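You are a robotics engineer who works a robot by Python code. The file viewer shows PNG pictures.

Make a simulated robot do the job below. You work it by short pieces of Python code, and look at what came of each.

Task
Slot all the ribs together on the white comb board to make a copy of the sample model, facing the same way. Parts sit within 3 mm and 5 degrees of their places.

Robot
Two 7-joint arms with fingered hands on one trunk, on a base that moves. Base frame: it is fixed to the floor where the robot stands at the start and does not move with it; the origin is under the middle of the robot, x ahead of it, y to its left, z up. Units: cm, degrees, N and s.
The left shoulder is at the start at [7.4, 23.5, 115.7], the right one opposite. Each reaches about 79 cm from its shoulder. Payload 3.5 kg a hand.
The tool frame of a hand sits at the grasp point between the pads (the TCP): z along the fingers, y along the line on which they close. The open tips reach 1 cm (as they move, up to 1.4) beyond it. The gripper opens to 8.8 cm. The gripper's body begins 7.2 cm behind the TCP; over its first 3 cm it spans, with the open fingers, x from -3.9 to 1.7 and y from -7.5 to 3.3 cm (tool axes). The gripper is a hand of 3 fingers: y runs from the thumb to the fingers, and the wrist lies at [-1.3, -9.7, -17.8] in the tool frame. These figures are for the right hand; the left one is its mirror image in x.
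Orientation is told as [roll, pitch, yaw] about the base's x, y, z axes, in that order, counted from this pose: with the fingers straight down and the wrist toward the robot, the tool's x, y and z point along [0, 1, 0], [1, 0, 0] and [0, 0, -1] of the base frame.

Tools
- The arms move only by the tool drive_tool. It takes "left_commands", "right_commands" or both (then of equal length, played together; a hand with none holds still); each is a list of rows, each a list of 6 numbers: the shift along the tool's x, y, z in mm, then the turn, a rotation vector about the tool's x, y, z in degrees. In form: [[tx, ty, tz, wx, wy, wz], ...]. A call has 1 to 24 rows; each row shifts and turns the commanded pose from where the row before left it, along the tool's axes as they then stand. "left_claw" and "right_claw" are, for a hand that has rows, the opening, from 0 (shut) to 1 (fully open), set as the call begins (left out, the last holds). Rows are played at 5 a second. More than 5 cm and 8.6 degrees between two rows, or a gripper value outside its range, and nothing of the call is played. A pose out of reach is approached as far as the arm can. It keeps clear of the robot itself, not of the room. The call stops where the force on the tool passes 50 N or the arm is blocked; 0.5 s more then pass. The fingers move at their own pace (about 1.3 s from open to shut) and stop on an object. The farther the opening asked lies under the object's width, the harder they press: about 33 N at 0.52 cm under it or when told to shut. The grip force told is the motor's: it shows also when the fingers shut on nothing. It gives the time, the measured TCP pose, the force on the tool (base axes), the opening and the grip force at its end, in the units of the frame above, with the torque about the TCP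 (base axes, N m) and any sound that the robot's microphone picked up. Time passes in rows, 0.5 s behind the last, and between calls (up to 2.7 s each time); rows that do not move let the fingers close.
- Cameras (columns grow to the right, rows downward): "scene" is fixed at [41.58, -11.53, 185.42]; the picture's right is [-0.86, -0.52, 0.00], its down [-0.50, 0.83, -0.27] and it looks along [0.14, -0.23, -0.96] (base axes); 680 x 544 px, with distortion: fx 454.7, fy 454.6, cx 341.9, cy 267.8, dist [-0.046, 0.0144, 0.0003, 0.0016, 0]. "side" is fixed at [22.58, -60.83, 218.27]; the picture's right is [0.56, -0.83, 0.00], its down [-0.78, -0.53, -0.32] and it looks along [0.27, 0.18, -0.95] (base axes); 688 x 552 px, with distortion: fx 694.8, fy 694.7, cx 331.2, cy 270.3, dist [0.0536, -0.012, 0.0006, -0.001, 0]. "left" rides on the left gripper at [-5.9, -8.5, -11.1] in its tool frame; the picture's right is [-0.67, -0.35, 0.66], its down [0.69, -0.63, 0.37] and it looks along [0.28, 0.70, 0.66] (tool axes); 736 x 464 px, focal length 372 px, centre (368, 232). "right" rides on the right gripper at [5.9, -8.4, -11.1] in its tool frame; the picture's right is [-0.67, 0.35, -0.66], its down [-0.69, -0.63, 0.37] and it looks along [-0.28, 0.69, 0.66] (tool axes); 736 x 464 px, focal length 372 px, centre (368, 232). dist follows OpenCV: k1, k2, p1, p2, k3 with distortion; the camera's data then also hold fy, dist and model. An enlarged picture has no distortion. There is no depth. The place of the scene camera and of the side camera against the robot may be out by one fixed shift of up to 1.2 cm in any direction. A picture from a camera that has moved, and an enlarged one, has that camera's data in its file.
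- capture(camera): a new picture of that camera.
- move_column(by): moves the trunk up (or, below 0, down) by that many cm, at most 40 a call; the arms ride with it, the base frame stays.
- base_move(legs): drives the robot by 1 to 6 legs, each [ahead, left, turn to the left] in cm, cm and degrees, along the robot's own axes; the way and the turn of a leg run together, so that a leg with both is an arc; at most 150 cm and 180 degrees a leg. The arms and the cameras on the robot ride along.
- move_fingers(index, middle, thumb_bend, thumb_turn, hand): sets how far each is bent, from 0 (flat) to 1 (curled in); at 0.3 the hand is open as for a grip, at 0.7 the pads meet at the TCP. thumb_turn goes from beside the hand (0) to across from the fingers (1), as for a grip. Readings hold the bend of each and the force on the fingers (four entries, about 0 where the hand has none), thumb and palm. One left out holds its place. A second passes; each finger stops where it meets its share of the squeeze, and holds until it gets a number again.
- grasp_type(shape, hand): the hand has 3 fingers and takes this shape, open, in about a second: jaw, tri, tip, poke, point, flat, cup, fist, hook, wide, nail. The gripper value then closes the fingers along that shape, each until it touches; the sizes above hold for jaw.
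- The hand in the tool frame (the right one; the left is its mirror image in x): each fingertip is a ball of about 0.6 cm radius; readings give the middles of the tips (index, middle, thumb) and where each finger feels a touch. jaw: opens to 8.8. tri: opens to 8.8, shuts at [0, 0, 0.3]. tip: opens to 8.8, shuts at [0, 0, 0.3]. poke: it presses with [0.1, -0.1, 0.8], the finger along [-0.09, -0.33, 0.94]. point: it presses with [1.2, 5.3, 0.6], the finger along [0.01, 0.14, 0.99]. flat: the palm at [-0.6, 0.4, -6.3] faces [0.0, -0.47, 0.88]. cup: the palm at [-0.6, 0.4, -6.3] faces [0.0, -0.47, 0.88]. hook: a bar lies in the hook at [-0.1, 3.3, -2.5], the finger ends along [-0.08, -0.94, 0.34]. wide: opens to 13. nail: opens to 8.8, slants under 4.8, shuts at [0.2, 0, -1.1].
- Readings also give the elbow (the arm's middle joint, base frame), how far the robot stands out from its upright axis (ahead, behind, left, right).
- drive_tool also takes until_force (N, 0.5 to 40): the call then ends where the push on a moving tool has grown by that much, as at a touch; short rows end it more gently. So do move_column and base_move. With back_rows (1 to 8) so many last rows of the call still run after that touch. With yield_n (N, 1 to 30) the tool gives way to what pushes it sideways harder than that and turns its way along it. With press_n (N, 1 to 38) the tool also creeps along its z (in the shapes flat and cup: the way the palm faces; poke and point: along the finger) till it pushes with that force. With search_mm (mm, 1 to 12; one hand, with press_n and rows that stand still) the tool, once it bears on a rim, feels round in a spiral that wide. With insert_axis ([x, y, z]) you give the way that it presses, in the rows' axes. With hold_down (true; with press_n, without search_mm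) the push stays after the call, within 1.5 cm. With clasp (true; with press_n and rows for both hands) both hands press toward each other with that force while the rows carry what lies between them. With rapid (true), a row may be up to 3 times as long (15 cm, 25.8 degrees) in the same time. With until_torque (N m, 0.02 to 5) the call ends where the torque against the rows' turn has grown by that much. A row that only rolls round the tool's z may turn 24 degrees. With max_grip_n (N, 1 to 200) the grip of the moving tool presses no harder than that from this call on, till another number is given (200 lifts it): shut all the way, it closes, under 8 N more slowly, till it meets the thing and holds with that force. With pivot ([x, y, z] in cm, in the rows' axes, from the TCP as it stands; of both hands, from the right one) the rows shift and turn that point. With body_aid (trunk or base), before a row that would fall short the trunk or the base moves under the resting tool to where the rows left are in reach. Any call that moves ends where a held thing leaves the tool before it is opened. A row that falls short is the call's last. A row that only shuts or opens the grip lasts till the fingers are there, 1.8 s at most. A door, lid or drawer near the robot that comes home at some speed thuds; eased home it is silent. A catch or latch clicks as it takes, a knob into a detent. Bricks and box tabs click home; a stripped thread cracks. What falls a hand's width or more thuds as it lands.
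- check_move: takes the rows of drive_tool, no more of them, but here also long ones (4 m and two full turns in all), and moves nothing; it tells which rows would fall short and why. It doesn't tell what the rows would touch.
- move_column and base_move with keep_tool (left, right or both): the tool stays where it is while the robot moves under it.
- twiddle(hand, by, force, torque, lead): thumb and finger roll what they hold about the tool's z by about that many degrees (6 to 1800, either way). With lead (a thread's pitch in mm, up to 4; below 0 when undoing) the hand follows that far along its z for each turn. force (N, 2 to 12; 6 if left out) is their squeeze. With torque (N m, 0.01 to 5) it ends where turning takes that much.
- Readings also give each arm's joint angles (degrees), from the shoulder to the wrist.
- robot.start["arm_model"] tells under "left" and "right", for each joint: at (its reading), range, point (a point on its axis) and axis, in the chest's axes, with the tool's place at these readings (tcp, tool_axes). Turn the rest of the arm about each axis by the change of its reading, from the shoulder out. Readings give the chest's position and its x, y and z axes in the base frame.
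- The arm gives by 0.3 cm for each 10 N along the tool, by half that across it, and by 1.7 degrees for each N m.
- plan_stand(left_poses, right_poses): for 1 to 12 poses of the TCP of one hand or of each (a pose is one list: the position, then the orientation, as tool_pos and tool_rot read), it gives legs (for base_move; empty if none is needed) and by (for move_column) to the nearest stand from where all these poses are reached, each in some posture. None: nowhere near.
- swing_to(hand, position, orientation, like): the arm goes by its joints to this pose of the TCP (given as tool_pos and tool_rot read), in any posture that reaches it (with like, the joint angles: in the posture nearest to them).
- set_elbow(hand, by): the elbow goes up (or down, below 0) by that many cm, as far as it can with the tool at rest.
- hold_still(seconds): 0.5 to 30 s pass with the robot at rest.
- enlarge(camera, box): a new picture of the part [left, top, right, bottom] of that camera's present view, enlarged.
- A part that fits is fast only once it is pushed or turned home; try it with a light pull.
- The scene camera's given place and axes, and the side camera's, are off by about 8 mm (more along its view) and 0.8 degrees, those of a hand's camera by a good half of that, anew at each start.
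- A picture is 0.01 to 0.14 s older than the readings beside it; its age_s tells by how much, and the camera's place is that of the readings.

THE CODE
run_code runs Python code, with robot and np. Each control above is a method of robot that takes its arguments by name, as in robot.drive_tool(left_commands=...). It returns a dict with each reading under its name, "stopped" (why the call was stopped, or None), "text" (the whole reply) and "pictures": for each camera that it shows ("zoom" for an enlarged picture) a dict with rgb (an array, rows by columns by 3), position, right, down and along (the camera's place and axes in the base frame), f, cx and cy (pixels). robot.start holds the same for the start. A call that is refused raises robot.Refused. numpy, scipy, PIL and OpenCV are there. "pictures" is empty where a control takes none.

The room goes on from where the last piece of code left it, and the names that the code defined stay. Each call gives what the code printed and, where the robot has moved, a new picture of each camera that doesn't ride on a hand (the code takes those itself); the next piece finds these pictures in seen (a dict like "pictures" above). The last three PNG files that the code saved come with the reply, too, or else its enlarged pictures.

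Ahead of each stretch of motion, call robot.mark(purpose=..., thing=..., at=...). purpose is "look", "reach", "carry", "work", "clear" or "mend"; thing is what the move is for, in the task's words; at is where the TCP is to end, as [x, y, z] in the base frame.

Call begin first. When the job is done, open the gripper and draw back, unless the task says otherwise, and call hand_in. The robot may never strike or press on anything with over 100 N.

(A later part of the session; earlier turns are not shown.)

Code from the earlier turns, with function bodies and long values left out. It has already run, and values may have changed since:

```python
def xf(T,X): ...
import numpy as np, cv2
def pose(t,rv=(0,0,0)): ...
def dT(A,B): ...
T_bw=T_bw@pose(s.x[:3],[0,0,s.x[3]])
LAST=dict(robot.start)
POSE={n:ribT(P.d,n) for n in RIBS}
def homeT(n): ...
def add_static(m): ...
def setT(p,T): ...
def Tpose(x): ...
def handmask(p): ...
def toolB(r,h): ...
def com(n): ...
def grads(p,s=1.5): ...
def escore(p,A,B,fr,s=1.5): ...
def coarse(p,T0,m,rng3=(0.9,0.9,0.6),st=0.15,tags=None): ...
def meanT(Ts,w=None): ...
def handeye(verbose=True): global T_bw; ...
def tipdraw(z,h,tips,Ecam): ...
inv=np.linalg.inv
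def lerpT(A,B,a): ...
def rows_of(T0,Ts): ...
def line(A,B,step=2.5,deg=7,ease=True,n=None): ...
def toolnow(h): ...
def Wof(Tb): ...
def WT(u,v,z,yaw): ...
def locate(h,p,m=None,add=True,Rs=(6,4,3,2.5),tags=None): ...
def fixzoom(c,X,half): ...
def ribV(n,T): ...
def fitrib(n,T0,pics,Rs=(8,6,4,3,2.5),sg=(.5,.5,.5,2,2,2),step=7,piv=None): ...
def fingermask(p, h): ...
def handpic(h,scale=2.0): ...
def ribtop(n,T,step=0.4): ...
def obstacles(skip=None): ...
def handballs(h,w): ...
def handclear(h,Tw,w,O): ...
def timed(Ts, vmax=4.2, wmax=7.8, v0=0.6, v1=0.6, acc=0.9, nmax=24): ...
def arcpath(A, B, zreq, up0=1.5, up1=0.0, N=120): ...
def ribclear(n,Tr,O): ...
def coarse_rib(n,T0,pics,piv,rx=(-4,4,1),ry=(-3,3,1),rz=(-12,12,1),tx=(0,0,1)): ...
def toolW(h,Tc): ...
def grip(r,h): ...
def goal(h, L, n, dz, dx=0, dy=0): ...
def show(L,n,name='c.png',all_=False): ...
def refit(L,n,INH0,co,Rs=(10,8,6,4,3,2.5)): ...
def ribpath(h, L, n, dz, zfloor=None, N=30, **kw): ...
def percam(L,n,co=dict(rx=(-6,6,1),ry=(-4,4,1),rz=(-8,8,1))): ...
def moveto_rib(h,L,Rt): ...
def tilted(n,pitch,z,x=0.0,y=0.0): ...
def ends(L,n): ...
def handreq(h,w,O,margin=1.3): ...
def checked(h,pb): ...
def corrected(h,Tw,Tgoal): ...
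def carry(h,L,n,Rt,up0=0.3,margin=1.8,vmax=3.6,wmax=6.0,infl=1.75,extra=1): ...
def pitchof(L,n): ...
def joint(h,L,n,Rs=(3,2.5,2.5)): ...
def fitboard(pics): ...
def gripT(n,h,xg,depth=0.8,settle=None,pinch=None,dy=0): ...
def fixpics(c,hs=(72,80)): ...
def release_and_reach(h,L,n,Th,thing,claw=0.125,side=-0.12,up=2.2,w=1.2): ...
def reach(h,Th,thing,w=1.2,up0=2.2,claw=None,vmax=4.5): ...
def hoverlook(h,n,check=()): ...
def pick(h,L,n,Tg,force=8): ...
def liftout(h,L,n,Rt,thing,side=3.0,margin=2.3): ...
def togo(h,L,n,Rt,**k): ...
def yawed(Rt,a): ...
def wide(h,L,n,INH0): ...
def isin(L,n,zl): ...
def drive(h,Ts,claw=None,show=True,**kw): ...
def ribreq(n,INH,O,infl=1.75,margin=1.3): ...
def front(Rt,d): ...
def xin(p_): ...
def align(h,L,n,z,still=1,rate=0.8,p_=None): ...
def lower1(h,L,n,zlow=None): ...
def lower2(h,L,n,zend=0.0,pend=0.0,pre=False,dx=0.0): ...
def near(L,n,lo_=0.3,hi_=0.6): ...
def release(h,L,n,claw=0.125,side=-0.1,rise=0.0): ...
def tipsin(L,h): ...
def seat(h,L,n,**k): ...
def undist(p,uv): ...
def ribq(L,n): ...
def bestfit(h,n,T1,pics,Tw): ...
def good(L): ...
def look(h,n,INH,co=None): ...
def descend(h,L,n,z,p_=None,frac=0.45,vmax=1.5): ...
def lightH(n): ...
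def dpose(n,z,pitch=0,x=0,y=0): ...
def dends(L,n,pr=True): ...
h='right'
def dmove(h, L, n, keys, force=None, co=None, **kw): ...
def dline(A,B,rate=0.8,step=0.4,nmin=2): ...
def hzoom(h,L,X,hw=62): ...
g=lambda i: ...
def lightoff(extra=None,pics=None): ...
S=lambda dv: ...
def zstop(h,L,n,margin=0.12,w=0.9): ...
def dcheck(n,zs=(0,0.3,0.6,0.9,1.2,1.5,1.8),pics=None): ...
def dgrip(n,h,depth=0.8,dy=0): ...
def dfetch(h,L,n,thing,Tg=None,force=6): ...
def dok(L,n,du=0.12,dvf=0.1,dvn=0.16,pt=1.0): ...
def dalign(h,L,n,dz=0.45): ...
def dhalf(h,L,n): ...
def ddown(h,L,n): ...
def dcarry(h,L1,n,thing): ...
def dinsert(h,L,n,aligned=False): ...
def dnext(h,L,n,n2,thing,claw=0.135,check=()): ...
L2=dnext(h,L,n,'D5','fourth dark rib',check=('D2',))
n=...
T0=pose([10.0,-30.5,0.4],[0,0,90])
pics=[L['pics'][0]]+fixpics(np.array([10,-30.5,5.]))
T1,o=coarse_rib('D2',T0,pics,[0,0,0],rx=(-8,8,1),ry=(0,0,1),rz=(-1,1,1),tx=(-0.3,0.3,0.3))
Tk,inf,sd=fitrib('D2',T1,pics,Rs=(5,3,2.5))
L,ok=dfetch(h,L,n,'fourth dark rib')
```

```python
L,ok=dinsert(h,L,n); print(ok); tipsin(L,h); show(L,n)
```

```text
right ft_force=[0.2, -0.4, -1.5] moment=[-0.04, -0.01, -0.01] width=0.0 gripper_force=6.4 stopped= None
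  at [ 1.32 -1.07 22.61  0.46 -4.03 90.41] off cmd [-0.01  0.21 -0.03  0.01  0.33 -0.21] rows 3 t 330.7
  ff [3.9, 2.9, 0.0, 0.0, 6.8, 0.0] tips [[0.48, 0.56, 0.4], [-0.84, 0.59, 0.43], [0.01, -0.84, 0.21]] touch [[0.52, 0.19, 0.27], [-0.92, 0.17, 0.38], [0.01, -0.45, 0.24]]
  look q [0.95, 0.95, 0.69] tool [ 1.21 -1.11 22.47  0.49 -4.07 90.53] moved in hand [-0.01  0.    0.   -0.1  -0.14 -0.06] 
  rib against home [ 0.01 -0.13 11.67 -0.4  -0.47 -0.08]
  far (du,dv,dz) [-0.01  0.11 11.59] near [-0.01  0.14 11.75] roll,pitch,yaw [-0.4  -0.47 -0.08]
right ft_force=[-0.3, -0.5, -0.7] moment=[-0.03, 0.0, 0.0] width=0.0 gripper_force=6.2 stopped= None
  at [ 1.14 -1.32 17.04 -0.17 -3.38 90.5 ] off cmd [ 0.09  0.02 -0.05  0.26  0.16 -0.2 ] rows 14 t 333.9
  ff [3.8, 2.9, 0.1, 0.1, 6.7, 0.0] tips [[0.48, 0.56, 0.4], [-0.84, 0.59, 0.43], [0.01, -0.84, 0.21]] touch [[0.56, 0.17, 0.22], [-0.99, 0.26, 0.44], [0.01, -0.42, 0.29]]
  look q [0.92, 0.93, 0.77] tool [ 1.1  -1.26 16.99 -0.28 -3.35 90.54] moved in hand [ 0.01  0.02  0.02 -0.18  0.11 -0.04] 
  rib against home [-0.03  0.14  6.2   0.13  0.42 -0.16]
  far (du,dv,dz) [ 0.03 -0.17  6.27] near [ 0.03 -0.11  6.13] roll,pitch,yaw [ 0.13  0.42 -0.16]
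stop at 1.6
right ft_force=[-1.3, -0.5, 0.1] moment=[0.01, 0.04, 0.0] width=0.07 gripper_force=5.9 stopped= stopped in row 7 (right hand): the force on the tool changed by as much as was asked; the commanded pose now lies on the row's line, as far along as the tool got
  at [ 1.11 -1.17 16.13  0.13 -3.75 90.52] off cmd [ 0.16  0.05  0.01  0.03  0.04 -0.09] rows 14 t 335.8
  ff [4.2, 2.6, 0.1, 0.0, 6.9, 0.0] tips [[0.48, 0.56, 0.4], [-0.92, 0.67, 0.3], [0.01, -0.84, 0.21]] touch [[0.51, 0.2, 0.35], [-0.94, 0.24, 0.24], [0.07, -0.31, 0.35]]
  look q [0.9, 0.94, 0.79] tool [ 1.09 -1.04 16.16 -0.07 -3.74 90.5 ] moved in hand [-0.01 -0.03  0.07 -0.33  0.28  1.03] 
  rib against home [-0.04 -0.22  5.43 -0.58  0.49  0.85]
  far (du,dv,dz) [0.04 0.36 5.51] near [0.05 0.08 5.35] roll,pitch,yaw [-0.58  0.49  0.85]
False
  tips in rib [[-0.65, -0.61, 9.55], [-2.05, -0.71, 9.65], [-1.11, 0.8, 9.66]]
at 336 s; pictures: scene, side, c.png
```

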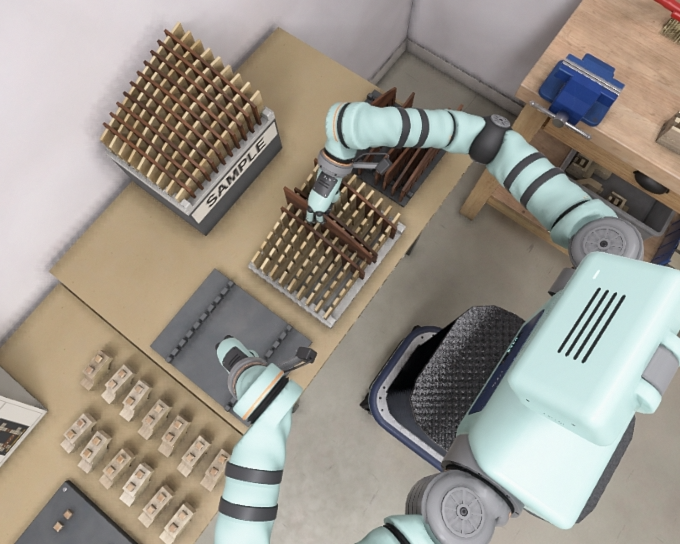

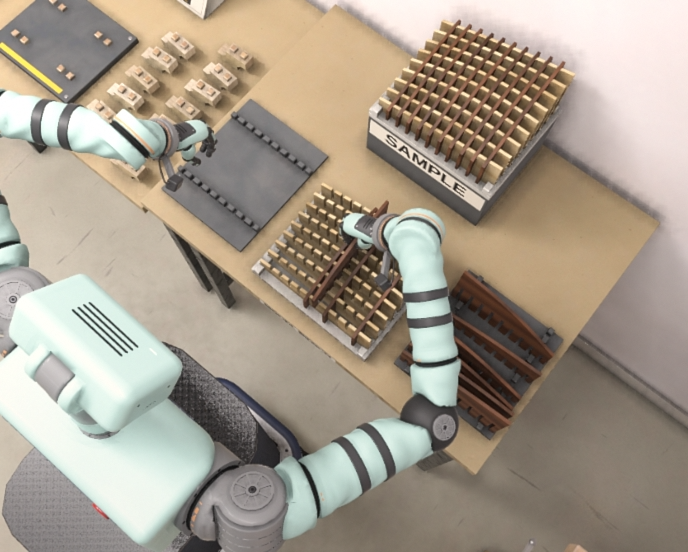

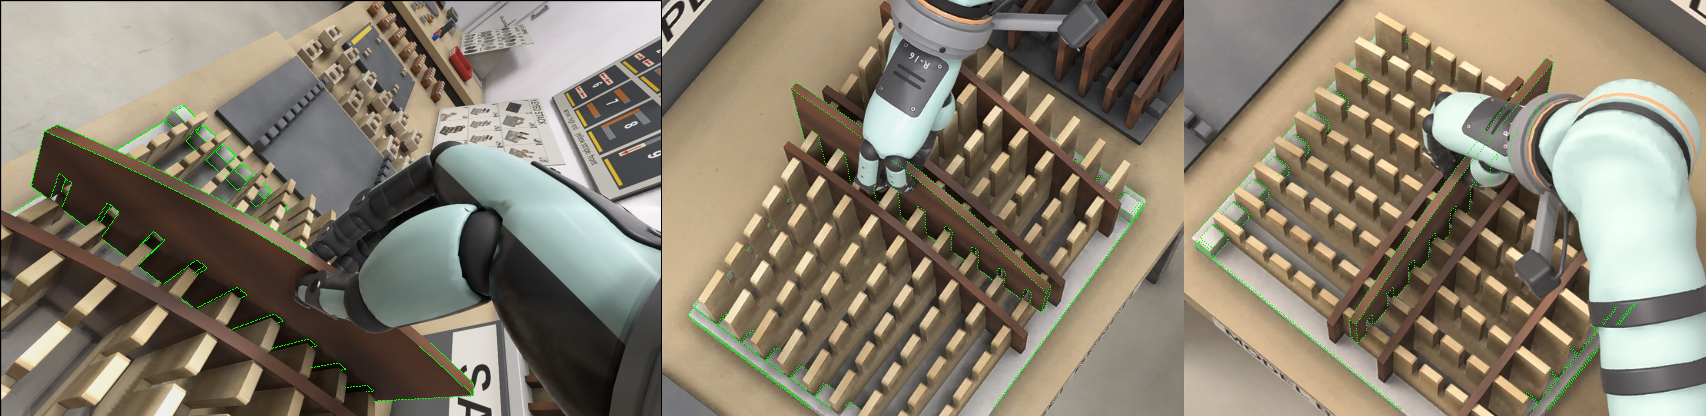

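```python
B=dpose(n,5.7); A=pose([0,0,0.2])@L['Tr']
L=dmove(h,L,n,[A,lerpT(A,B,0.5),B,B]); tipsin(L,h); show(L,n)
```

```text
right ft_force=[0.2, -0.1, -1.2] moment=[-0.01, 0.01, -0.01] width=0.07 gripper_force=5.6 stopped= None
  at [ 1.16 -1.32 16.56  0.35 -2.91 90.06] off cmd [ 0.15  0.05 -0.16  0.3  -0.21 -0.5 ] rows 4 t 336.6
  ff [4.3, 2.5, 0.1, 0.1, 6.6, 0.0] tips [[0.48, 0.56, 0.4], [-0.92, 0.67, 0.3], [0.01, -0.84, 0.21]] touch [[0.43, 0.2, 0.2], [-0.93, 0.36, 0.23], [0.08, -0.34, 0.31]]
  look q [0.93, 0.9, 0.8] tool [ 1.18 -1.27 16.45  0.26 -3.   90.  ] moved in hand [ 0.02  0.01 -0.01 -1.21 -0.01 -0.3 ] 
  rib against home [-0.06 -0.07  5.72 -1.05  0.15  0.07]
  far (du,dv,dz) [0.06 0.08 5.74] near [0.06 0.06 5.69] roll,pitch,yaw [-1.05  0.15  0.07]
  tips in rib [[-0.67, -0.62, 9.55], [-2.07, -0.72, 9.64], [-1.14, 0.79, 9.69]]
at 337 s; pictures: scene, side, c.png
```

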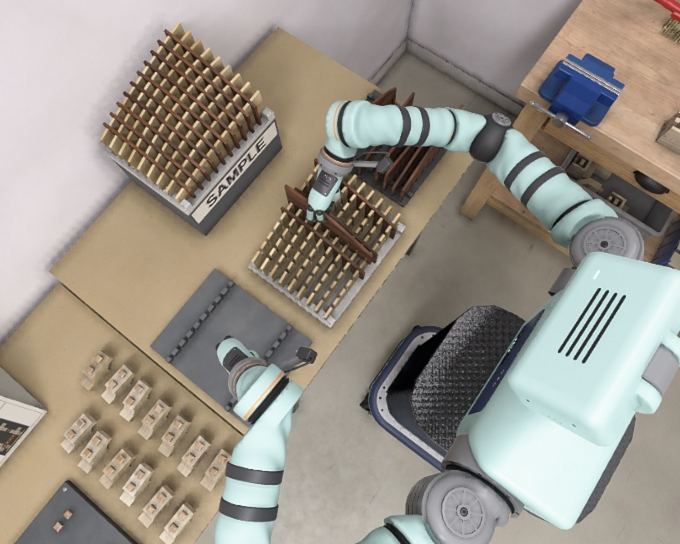

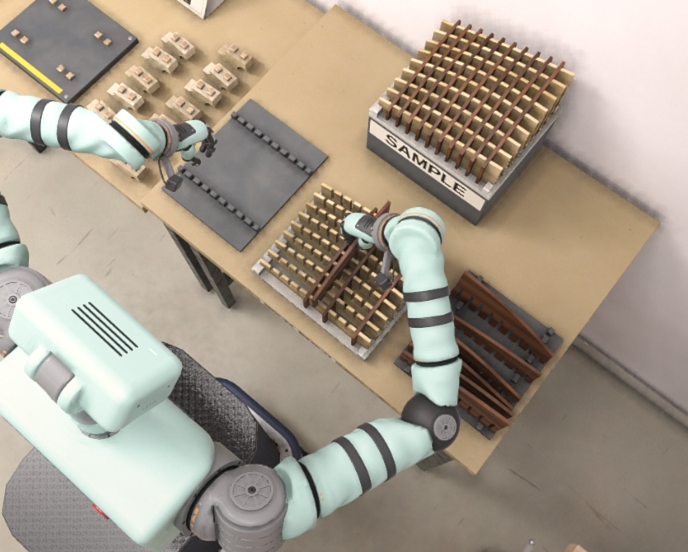

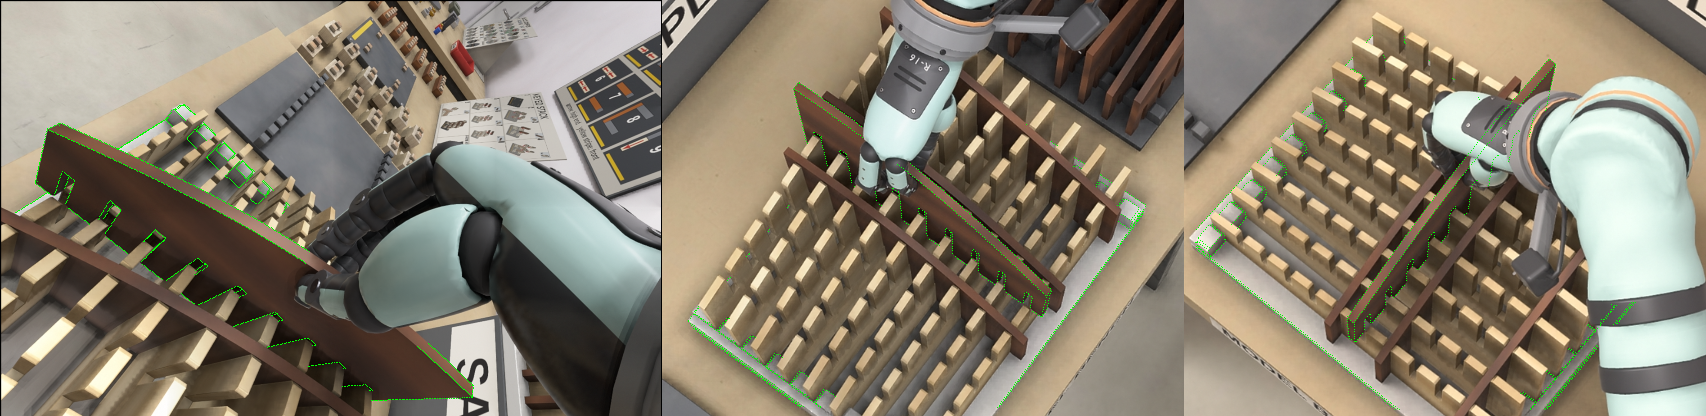

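```python
def slotend(L,n):
    H=lightH(n); P0=np.array([[7.2,homeT(n)[1,3],homeT(n)[2,3]+H[7]/2],[-7.2,homeT(n)[1,3],homeT(n)[2,3]+H[1]/2]]); return xf(L['Tr']@inv(homeT(n)),P0)-P0
def ddown(h,L,n,gain=0.8):
    ze=zstop(h,L,n); z0=dends(L,n,False)[:,2].mean(); d=dT(homeT(n),L['Tr']); Hs=lightH(n)[7]/2; print('stop at',round(ze,2),'slot ends',slotend(L,n).round(2).tolist())
    def key(z,a):   # a: share of the lean that is left; the slot ends stay in line
        return dpose(n,z)@pose([0,0,Hs],[d[3]*a,0,0])@pose([0,0,-Hs])
    zs=[z0-0.04,z0-0.15,z0-0.35,z0-0.6]; zs+=list(np.linspace(zs[-1],ze,int(np.ceil((zs[-1]-ze)/0.42))+1)[1:]); keys=[]
    A=L['Tr']
    for i,z in enumerate(zs):
        a=float(np.clip((z-(Hs-2.2))/1.6,0,1)); K=key(z,a); S_=pose([0,0,z-z0])@A
        keys.append(lerpT(S_,K,min(1,gain*(0.7 if i==0 else 1)+(1-a))))
    return dmove(h,L,n,keys,force=4),ze
L,ze=ddown(h,L,n); tipsin(L,h); show(L,n)
```

```text
stop at 1.7 slot ends [[0.04, -0.03, 5.73], [0.05, -0.01, 5.7]]
right ft_force=[-0.6, 1.0, 0.9] moment=[-0.03, 0.02, -0.02] width=0.02 gripper_force=6.2 stopped= stopped in row 5 (right hand): the force on the tool changed by as much as was asked; the commanded pose now lies on the row's line, as far along as the tool got
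  at [ 1.26 -1.29 16.09  0.31 -3.02 90.05] off cmd [ 0.02  0.04 -0.01  0.18 -0.36 -0.55] rows 13 t 338.2
  ff [4.8, 2.4, 0.0, 0.1, 7.1, 0.0] tips [[0.44, 0.6, 0.26], [-1.03, 0.69, 0.39], [0.01, -0.84, 0.21]] touch [[0.48, 0.21, 0.24], [-1.0, 0.16, 0.41], [0.02, -0.42, 0.27]]
  look q [0.91, 0.86, 0.76] tool [ 1.12 -1.18 16.02  0.3  -3.02 90.  ] moved in hand [0.   0.01 0.03 0.65 0.72 0.13] 
  rib against home [-0.1  -0.04  5.31 -0.42  0.82  0.2 ]
  far (du,dv,dz) [0.1  0.07 5.45] near [0.1  0.01 5.17] roll,pitch,yaw [-0.42  0.82  0.2 ]
  tips in rib [[-0.72, -0.66, 9.67], [-2.18, -0.75, 9.52], [-1.14, 0.78, 9.65]]
at 338 s; pictures: scene, side, c.png
```

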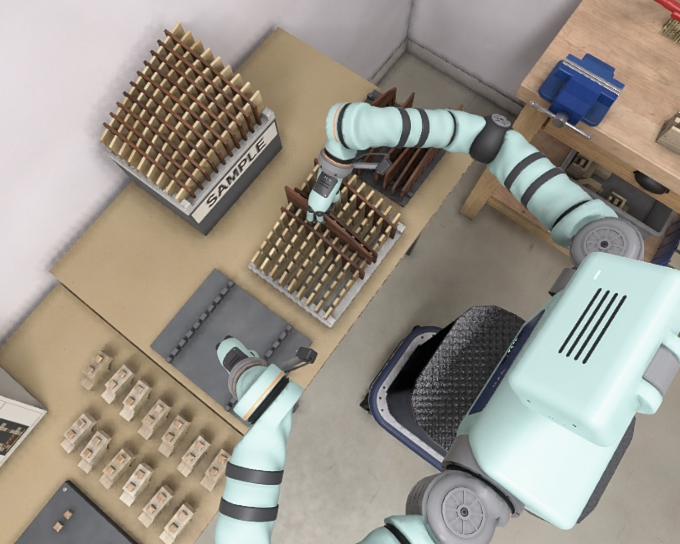

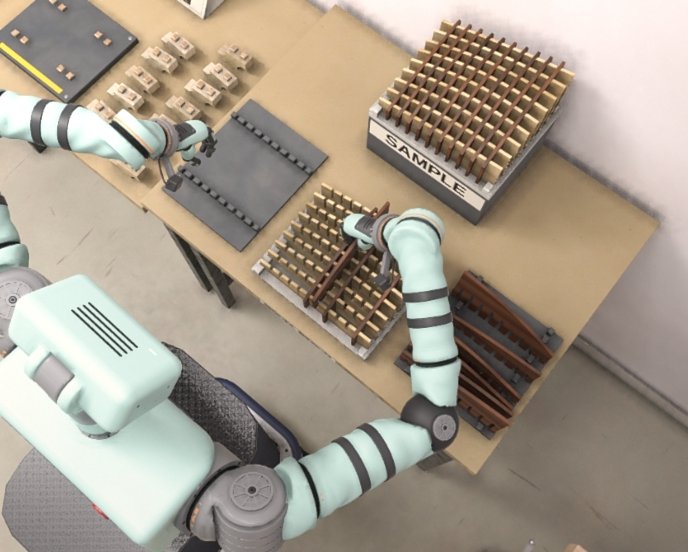

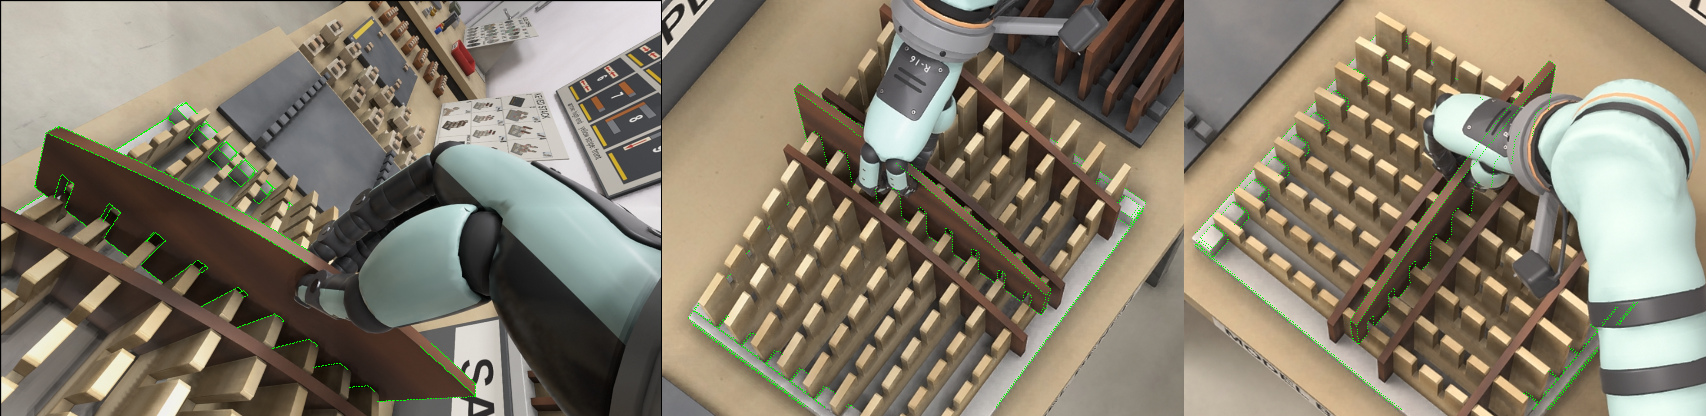

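```python
def du_(x): return pose([x,0,0])
A=pose([0,0,0.2])@L['Tr']; K=lambda z,du:du_(du)@dpose(n,z)@pose([0,0,5.6],[-0.2,0,0])@pose([0,0,-5.6])
keys=[A,lerpT(A,K(5.62,-0.1),0.6),K(5.62,-0.1),K(5.52,-0.12),K(5.38,-0.12),K(5.2,-0.1),K(4.95,-0.05),K(4.6,0)]
L=dmove(h,L,n,keys,force=4); tipsin(L,h); show(L,n)
```

```text
right ft_force=[-0.5, -0.6, -0.8] moment=[-0.02, -0.01, -0.01] width=0.01 gripper_force=6.1 stopped= None
  at [ 1.23 -1.26 15.27  1.55 -2.86 89.68] off cmd [ 0.1   0.05  0.09  0.12  0.05 -0.42] rows 8 t 340.2
  ff [4.5, 2.8, 0.0, 0.1, 7.0, 0.0] tips [[0.39, 0.63, 0.27], [-0.9, 0.66, 0.42], [-0.12, -0.81, 0.31]] touch [[0.32, 0.16, 0.28], [-0.91, 0.23, 0.4], [-0.09, -0.41, 0.3]]
  look q [0.92, 0.92, 0.81] tool [ 1.22 -1.2  15.28  1.39 -2.88 89.6 ] moved in hand [-0.04  0.02 -0.01 -0.61 -0.35  0.52] 
  rib against home [ 0.01 -0.08  4.59 -0.88 -0.62  0.37]
  far (du,dv,dz) [-0.01  0.14  4.49] near [-0.01  0.01  4.69] roll,pitch,yaw [-0.88 -0.62  0.37]
  tips in rib [[-0.73, -0.71, 9.66], [-2.02, -0.73, 9.49], [-1.22, 0.73, 9.56]]
at 340 s; pictures: scene, side, c.png
```

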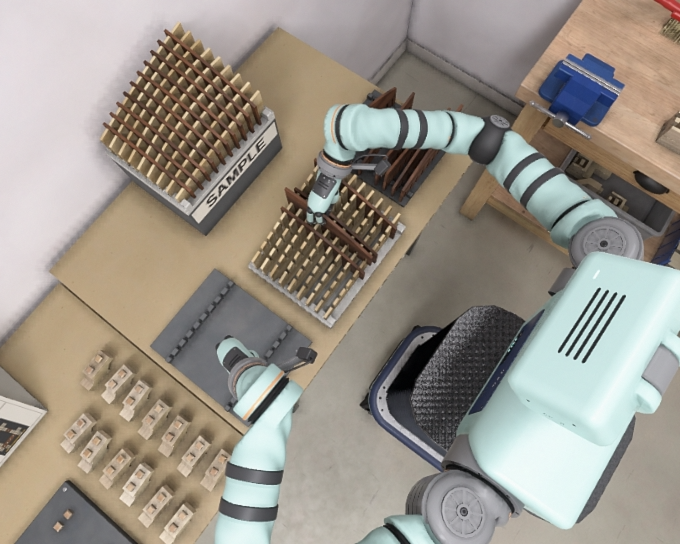

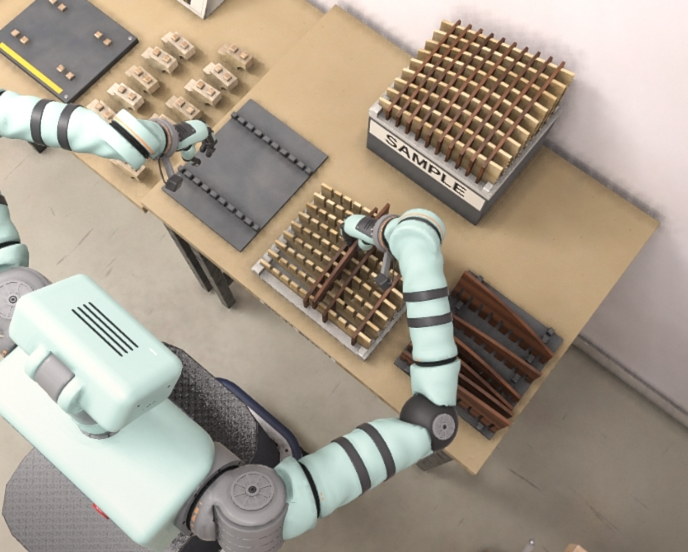

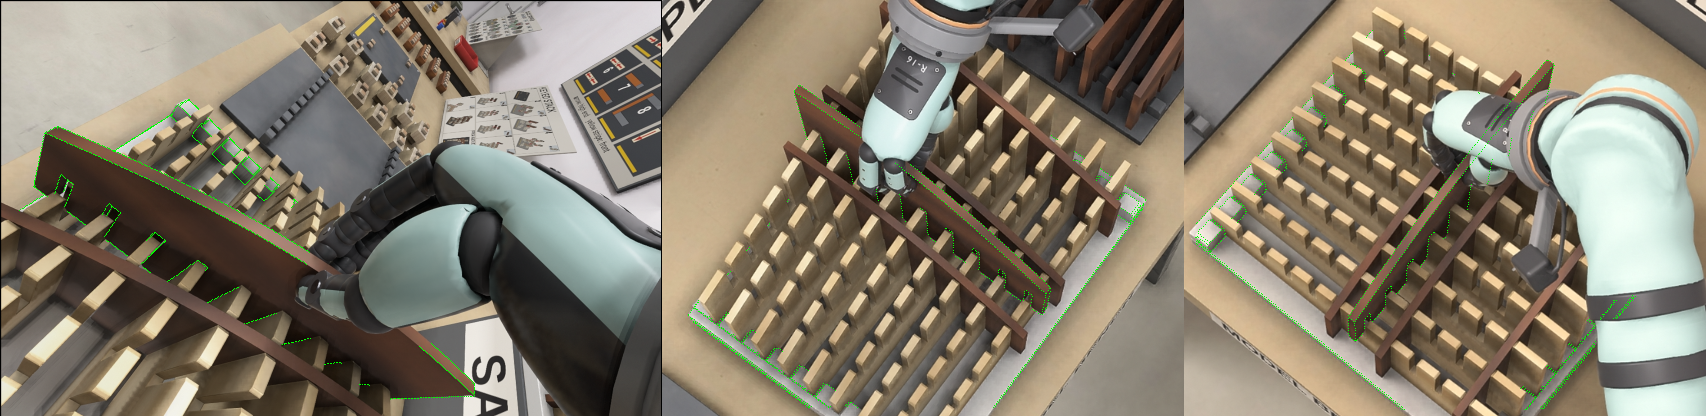

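```python
def ddown(h,L,n,gain=0.75,bias=-0.09):
    ze=zstop(h,L,n); z0=dends(L,n,False)[:,2].mean(); d=dT(homeT(n),L['Tr']); Hs=lightH(n)[7]/2; print('stop at',round(ze,2),'slot ends',slotend(L,n).round(2).tolist())
    def key(z,a):   # a: share of the lean that is left; the slot ends stay in line
        return du_(bias*float(np.clip((z-(Hs-1.2))/0.7,0,1)))@dpose(n,z)@pose([0,0,Hs],[d[3]*a,0,0])@pose([0,0,-Hs])
    zs=[z0-0.04,z0-0.15,z0-0.35,z0-0.6] if z0>Hs-0.5 else [z0-0.25]
    zs+=list(np.linspace(zs[-1],ze,int(np.ceil((zs[-1]-ze)/0.42))+1)[1:]); keys=[]; A=L['Tr']
    for i,z in enumerate(zs):
        a=float(np.clip((z-(Hs-2.2))/1.6,0,1)); K=key(z,a); S_=pose([0,0,z-z0])@A
        keys.append(lerpT(S_,K,min(1,gain*(0.7 if i==0 else 1)+(1-a))))
    return dmove(h,L,n,keys,force=4),ze
L,ze=ddown(h,L,n); tipsin(L,h); show(L,n)
```

```text
stop at 1.7 slot ends [[0.05, 0.04, 4.51], [0.03, -0.03, 4.67]]
right ft_force=[1.4, -0.3, 0.6] moment=[-0.02, -0.05, -0.02] width=0.01 gripper_force=6.1 stopped= None
  at [ 1.08 -1.18 12.49  1.01 -2.02 89.3 ] off cmd [ 0.15  0.06  0.    0.08  0.14 -0.38] rows 8 t 342.2
  ff [3.6, 4.2, 0.0, 0.0, 6.5, 0.0] tips [[0.5, 0.63, 0.32], [-0.85, 0.63, 0.46], [0.0, -0.8, 0.33]] touch [[0.49, 0.15, 0.25], [-0.98, 0.33, 0.54], [0.03, -0.33, 0.31]]
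  look q [0.89, 0.96, 0.87] tool [ 1.14 -1.07 12.43  0.9  -2.11 89.3 ] moved in hand [ 0.04  0.02 -0.02  0.53  0.19 -0.17] 
  rib against home [ 0.02  0.02  1.71  0.42  0.06 -0.12]
  far (du,dv,dz) [-0.02 -0.04  1.72] near [-0.02 -0.    1.7 ] roll,pitch,yaw [ 0.42  0.06 -0.12]
  tips in rib [[-0.66, -0.73, 9.63], [-2.01, -0.73, 9.47], [-1.15, 0.7, 9.55]]
at 342 s; pictures: scene, side, c.png
```

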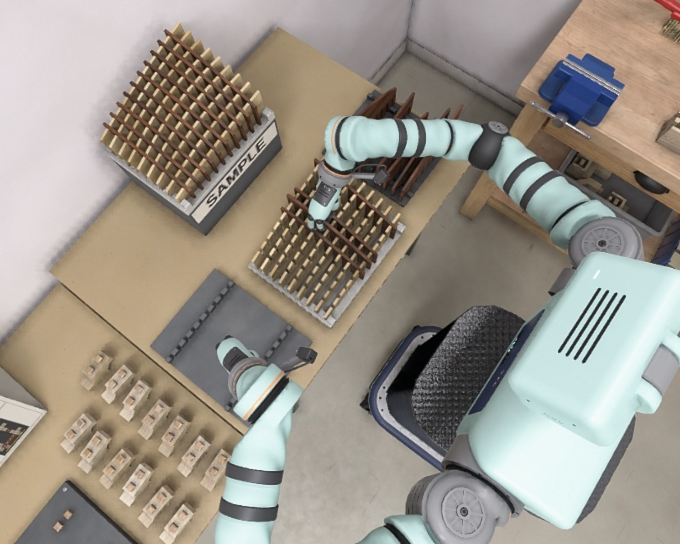

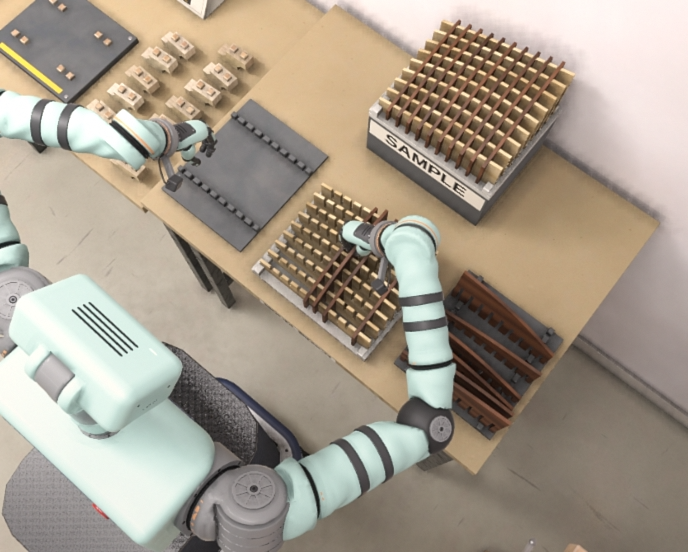

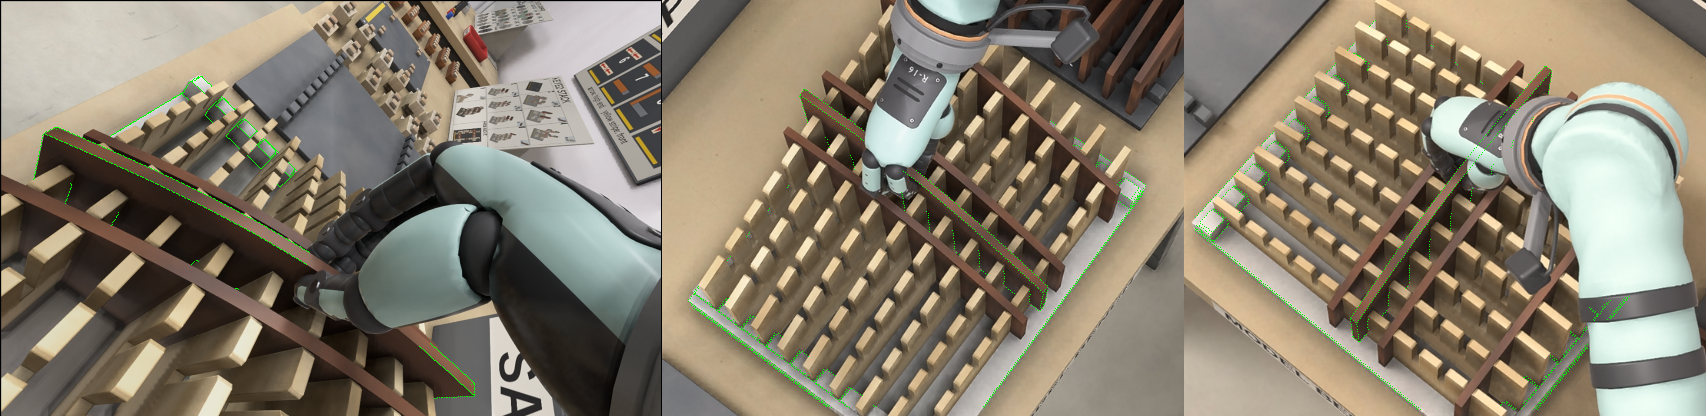

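```python
L2=dnext(h,L,n,'D4','fifth dark rib')
if L2 is not None: L=L2; n='D4'; show(L,n)
```

```text
right ft_force=[0.8, 0.0, 0.4] moment=[-0.03, -0.01, -0.01] width=1.05 gripper_force=0.1 stopped= None
  at [ 1.16 -1.08 12.76  0.95 -2.21 89.26] off cmd [ 0.06  0.16  0.03 -0.11  0.07 -0.34] rows 4 t 344.2
  ff [0.1, 0.0, 0.0, 0.0, 0.1, 0.0] tips [[0.51, 1.19, 0.34], [-0.93, 1.18, 0.32], [-0.18, -1.32, 0.28]] touch None
  placed D5 [(115, 115, 0.08, 0.96), (115, 133, 0.16, 0.86)] against home [ 0.   -0.    0.02 -0.11 -0.06  0.04]
17 hand clear [0.9, 2.2, 2.9, 2.8, 2.4, 2.0, 1.7, 1.4, 2.0, 3.7, 3.0, 2.6, 2.5, 2.4, 1.9, 1.4, 1.3]
right ft_force=[-0.2, -0.2, -0.4] moment=[-0.04, 0.0, -0.02] width=1.05 gripper_force=0.2 stopped= None
  at [  5.26 -31.86   9.2   -0.03  -2.02  -2.63] off cmd [-0.    0.03  0.    0.28 -0.01 -0.37] rows 17 t 348.5
cam fit {'n': 1379, 'tot': 1434, 'med': 0.26, 'in1': 0.88} tool in W [  5.18 -31.82   9.22  -0.09  -1.92  -2.65] minus predicted [-0.07  0.04  0.03]
  target D4 [(513, 528, 0.2, 0.97), (153, 162, 0.27, 0.89), (145, 155, 0.12, 0.92)] against model [ 0.01 -0.    0.01 -0.11  0.03  0.01]
  placed D5 [(130, 130, 0.09, 0.98), (133, 133, 0.16, 0.9)] against home [ 0.    0.    0.01 -0.11 -0.07  0.04]
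  joint [(1680, 0.24, 0.9), (223, 0.2, 0.88), (218, 0.08, 0.93)] [ 0.01 -0.01  0.01 -0.13  0.08 -0.  ] tool [  5.18 -31.82   9.23  -0.12  -1.95  -2.65] cmd [  5.23 -31.86   9.2    0.    -2.3   -3.  ]
grip clear 1.0
at 348 s; pictures: scene, side, c.png
```

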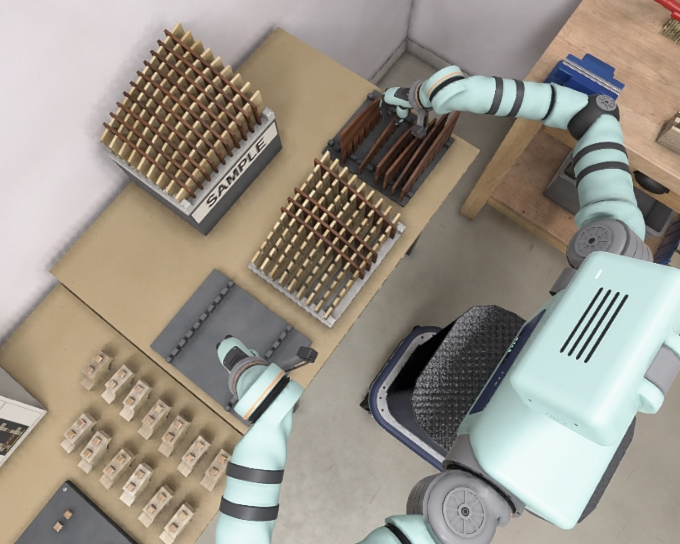

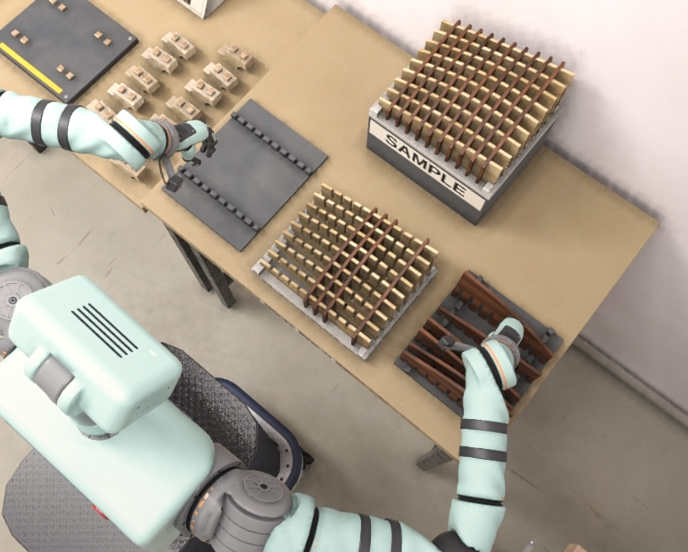

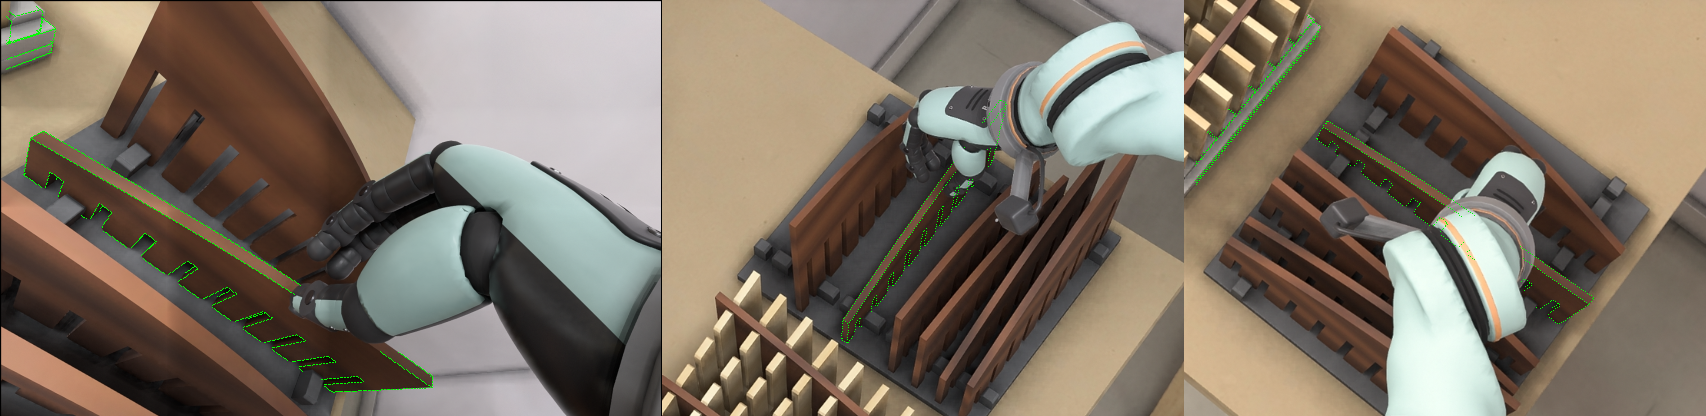

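```python
L,ok=dfetch(h,L,n,'fifth dark rib'); print(ok)
if L.get('pics'): show(L,n)
```

```text
right ft_force=[-0.1, -0.2, -0.4] moment=[-0.03, 0.0, 0.02] width=1.05 gripper_force=0.0 stopped= None
  at [  5.25 -31.7    6.53  -0.09  -2.57  -3.2 ] off cmd [ 0.19 -0.04  0.05  0.09 -0.2  -0.16] rows 4 t 350.0
right ft_force=[-0.4, 1.0, 0.2] moment=[0.01, 0.01, -0.01] width=0.15 gripper_force=5.8 stopped= None
  at [  5.23 -31.7    6.49  -0.1   -2.56  -3.2 ] off cmd [ 0.18 -0.06  0.09  0.1  -0.21 -0.15] rows 2 t 351.1
  ff [4.0, 2.5, 0.0, 0.1, 6.3, 0.0] tips [[0.5, 0.73, 0.36], [-1.04, 0.91, 0.28], [-0.04, -0.72, 0.26]] touch [[0.5, 0.36, 0.29], [-0.98, 0.45, 0.32], [0.01, -0.15, 0.32]]
7 rib clear [0.0, 0.1, 1.5, 3.5, 3.7, 3.5, 3.4]
right ft_force=[-0.4, -0.1, 0.6] moment=[0.0, 0.04, 0.0] width=0.0 gripper_force=6.1 stopped= None
  at [  5.19 -30.27  14.84  -0.11  -2.5    0.17] off cmd [ 0.08  0.05 -0.04  0.14 -0.22 -0.28] rows 7 t 353.0
  ff [4.5, 2.2, 0.1, 0.0, 6.6, 0.1] tips [[0.5, 0.73, 0.36], [-1.02, 0.8, 0.46], [-0.04, -0.72, 0.26]] touch [[0.43, 0.34, 0.47], [-1.04, 0.38, 0.4], [0.02, -0.3, 0.29]]
  look q [0.92, 0.8, 0.9] tool [  5.19 -30.13  14.83  -0.24  -2.38   0.29] moved in hand [-0.09 -0.09  0.02  1.55 -0.95 -1.81] 
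  rib against home [ -5.08  39.61   7.84   0.61  -1.52 -88.52]
  tips in rib [[-0.78, -0.69, 5.88], [-2.3, -0.74, 5.81], [-1.29, 0.77, 5.9]]
21 rib clear [3.8, 3.7, 3.2, 2.4, 2.8, 3.7, 4.0, 4.0, 3.9, 3.4, 2.5, 2.7, 3.1, 3.1, 2.9, 2.9, 2.7, 2.3, 1.6, 1.0, 0.9] hand clear 4.9
right ft_force=[-0.2, 0.2, -0.1] moment=[-0.02, -0.02, 0.01] width=0.0 gripper_force=6.6 stopped= None
  at [ 1.33 10.8  15.61 -0.47 -3.64 88.59] off cmd [ 0.15  0.11  0.29  0.38 -0.02 -0.14] rows 23 t 358.3
  ff [4.7, 2.3, 0.1, 0.0, 6.9, 0.0] tips [[0.5, 0.73, 0.36], [-0.9, 0.68, 0.31], [0.12, -0.64, 0.29]] touch [[0.54, 0.25, 0.28], [-0.87, 0.3, 0.27], [0.15, -0.36, 0.3]]
  look q [0.93, 0.88, 0.74] tool [ 1.35 10.89 15.65 -0.56 -3.62 88.54] moved in hand [ 0.06  0.05  0.05 -2.25 -0.4  -0.91] 
  rib against home [ 0.04 -0.35  8.72 -2.14 -0.66 -1.19]
  ends against home (along, across, up): [[0.04, -0.13, 8.59], [0.04, -0.58, 8.85]]
  far (du,dv,dz) [-0.04  0.15  8.61] near [-0.04  0.55  8.84] roll,pitch,yaw [-2.14 -0.66 -1.19]
  tips in rib [[-0.83, -0.73, 5.8], [-2.23, -0.67, 5.88], [-1.2, 0.64, 5.84]]
True
at 358 s; pictures: scene, side, c.png
```

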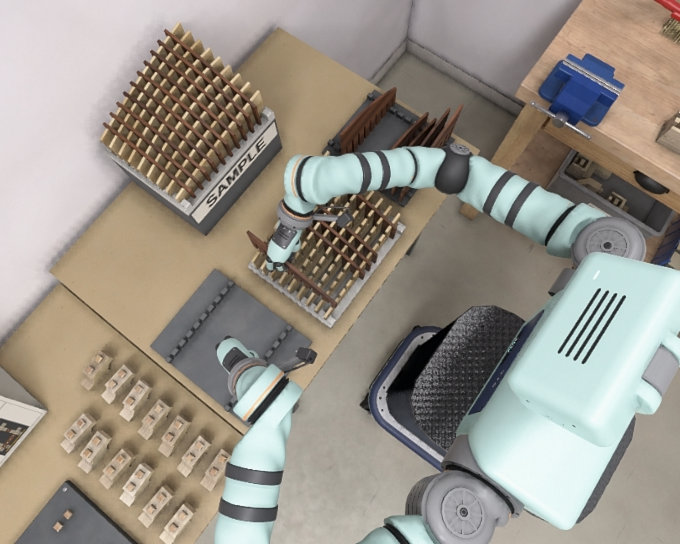

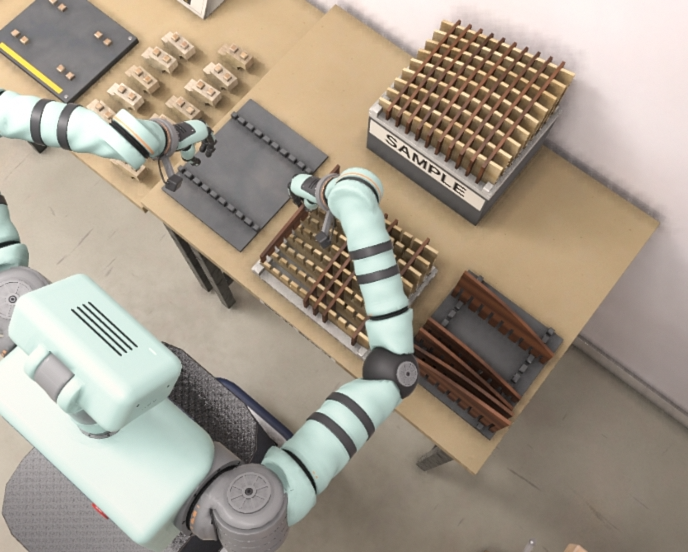

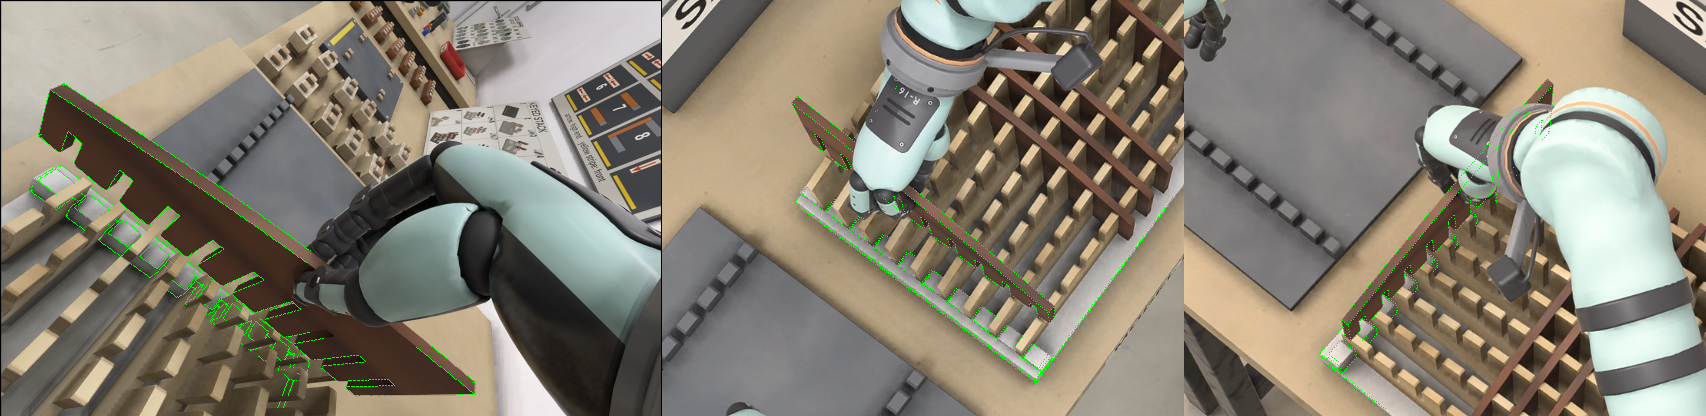

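```python
print('elbow',xf(inv(T_bw),LAST['right_elbow']).round(1))
def dinsert(h,L,n,aligned=False):
    if not aligned: L=dalign(h,L,n)
    if not dok(L,n,du=0.25,dvf=0.26,dvn=0.35): print('not in line'); return L,False
    L=dhalf(h,L,n); e=dends(L,n,False); Hs=lightH(n).max()/2
    if LAST['stopped'] is not None or not dok(L,n,du=0.3,dvf=0.35,dvn=0.45,pt=1.6) or e[:,2].max()>Hs+0.9: print('stop at half'); return L,False
    s=slotend(L,n)
    if abs(s[0,1])>0.11 or abs(s[1,1])>0.2 or e[0,0]>0.1 or e[0,0]<-0.2:
        B=du_(-0.04)@dpose(n,min(e[:,2].mean()-0.05,Hs+0.2)); B=lerpT(pose([0,0,B[2,3]-L['Tr'][2,3]])@L['Tr'],B,0.85)
        L=dmove(h,L,n,[lerpT(L['Tr'],B,0.5),B]); s=slotend(L,n); e=dends(L,n,False)
        if abs(s[0,1])>0.16 or abs(s[1,1])>0.3 or abs(e[0,0])>0.2: print('stop at half 2'); return L,False
    L,ze=ddown(h,L,n); e=dends(L,n,False)
    return L,bool(e[:,2].max()<ze+0.45 and np.abs(e[:,:2]).max()<0.15)
L,ok=dinsert(h,L,n); print(ok); tipsin(L,h); show(L,n); print('elbow',xf(inv(T_bw),LAST['right_elbow']).round(1))
```

```text
elbow [-14.9 -21.2  23.3]
right ft_force=[-0.2, 0.0, -0.2] moment=[0.0, 0.0, 0.01] width=0.0 gripper_force=6.2 stopped= None
  at [ 1.36 10.62 15.3  -1.23 -1.37 90.07] off cmd [ 0.09  0.02  0.16  0.51 -0.08 -0.4 ] rows 5 t 359.6
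  ff [4.7, 2.2, 0.0, 0.1, 7.0, 0.0] tips [[0.5, 0.73, 0.36], [-0.9, 0.68, 0.31], [0.12, -0.64, 0.29]] touch [[0.5, 0.28, 0.31], [-0.91, 0.41, 0.29], [0.13, -0.34, 0.36]]
  look q [0.95, 0.96, 0.78] tool [ 1.36 10.75 15.18 -1.28 -1.38 90.09] moved in hand [-0.01 -0.01 -0.02 -0.05 -0.08 -0.02] 
  rib against home [-0.04  0.05  8.21  0.06 -0.05  0.29]
  far (du,dv,dz) [0.04 0.   8.21] near [ 0.04 -0.09  8.22] roll,pitch,yaw [ 0.06 -0.05  0.29]
right ft_force=[1.3, -0.3, -0.9] moment=[0.04, 0.02, 0.02] width=0.0 gripper_force=6.4 stopped= None
  at [ 1.39 10.52 11.45 -1.28 -1.29 89.56] off cmd [ 0.01 -0.1   0.16  0.66 -0.08 -0.18] rows 10 t 362.1
  ff [4.7, 2.2, 0.1, 0.0, 6.9, 0.0] tips [[0.5, 0.73, 0.36], [-0.9, 0.68, 0.31], [0.12, -0.64, 0.29]] touch [[0.52, 0.28, 0.29], [-0.88, 0.32, 0.31], [0.09, -0.27, 0.32]]
  look q [0.11, 0.97, 0.8] tool [ 1.3  10.42 11.44 -1.05 -1.36 89.64] moved in hand [-0.   -0.28 -0.03  0.08  0.18 -0.16] 
  rib against home [ 0.02  0.09  4.44  0.17 -0.1  -0.31]
  far (du,dv,dz) [-0.02 -0.14  4.42] near [-0.02 -0.04  4.46] roll,pitch,yaw [ 0.17 -0.1  -0.31]
stop at half
False
  tips in rib [[-0.82, -0.44, 5.85], [-2.21, -0.38, 5.93], [-1.19, 0.94, 5.89]]
elbow [-15.7 -21.1  21.5]
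at 362 s; pictures: scene, side, c.png
```

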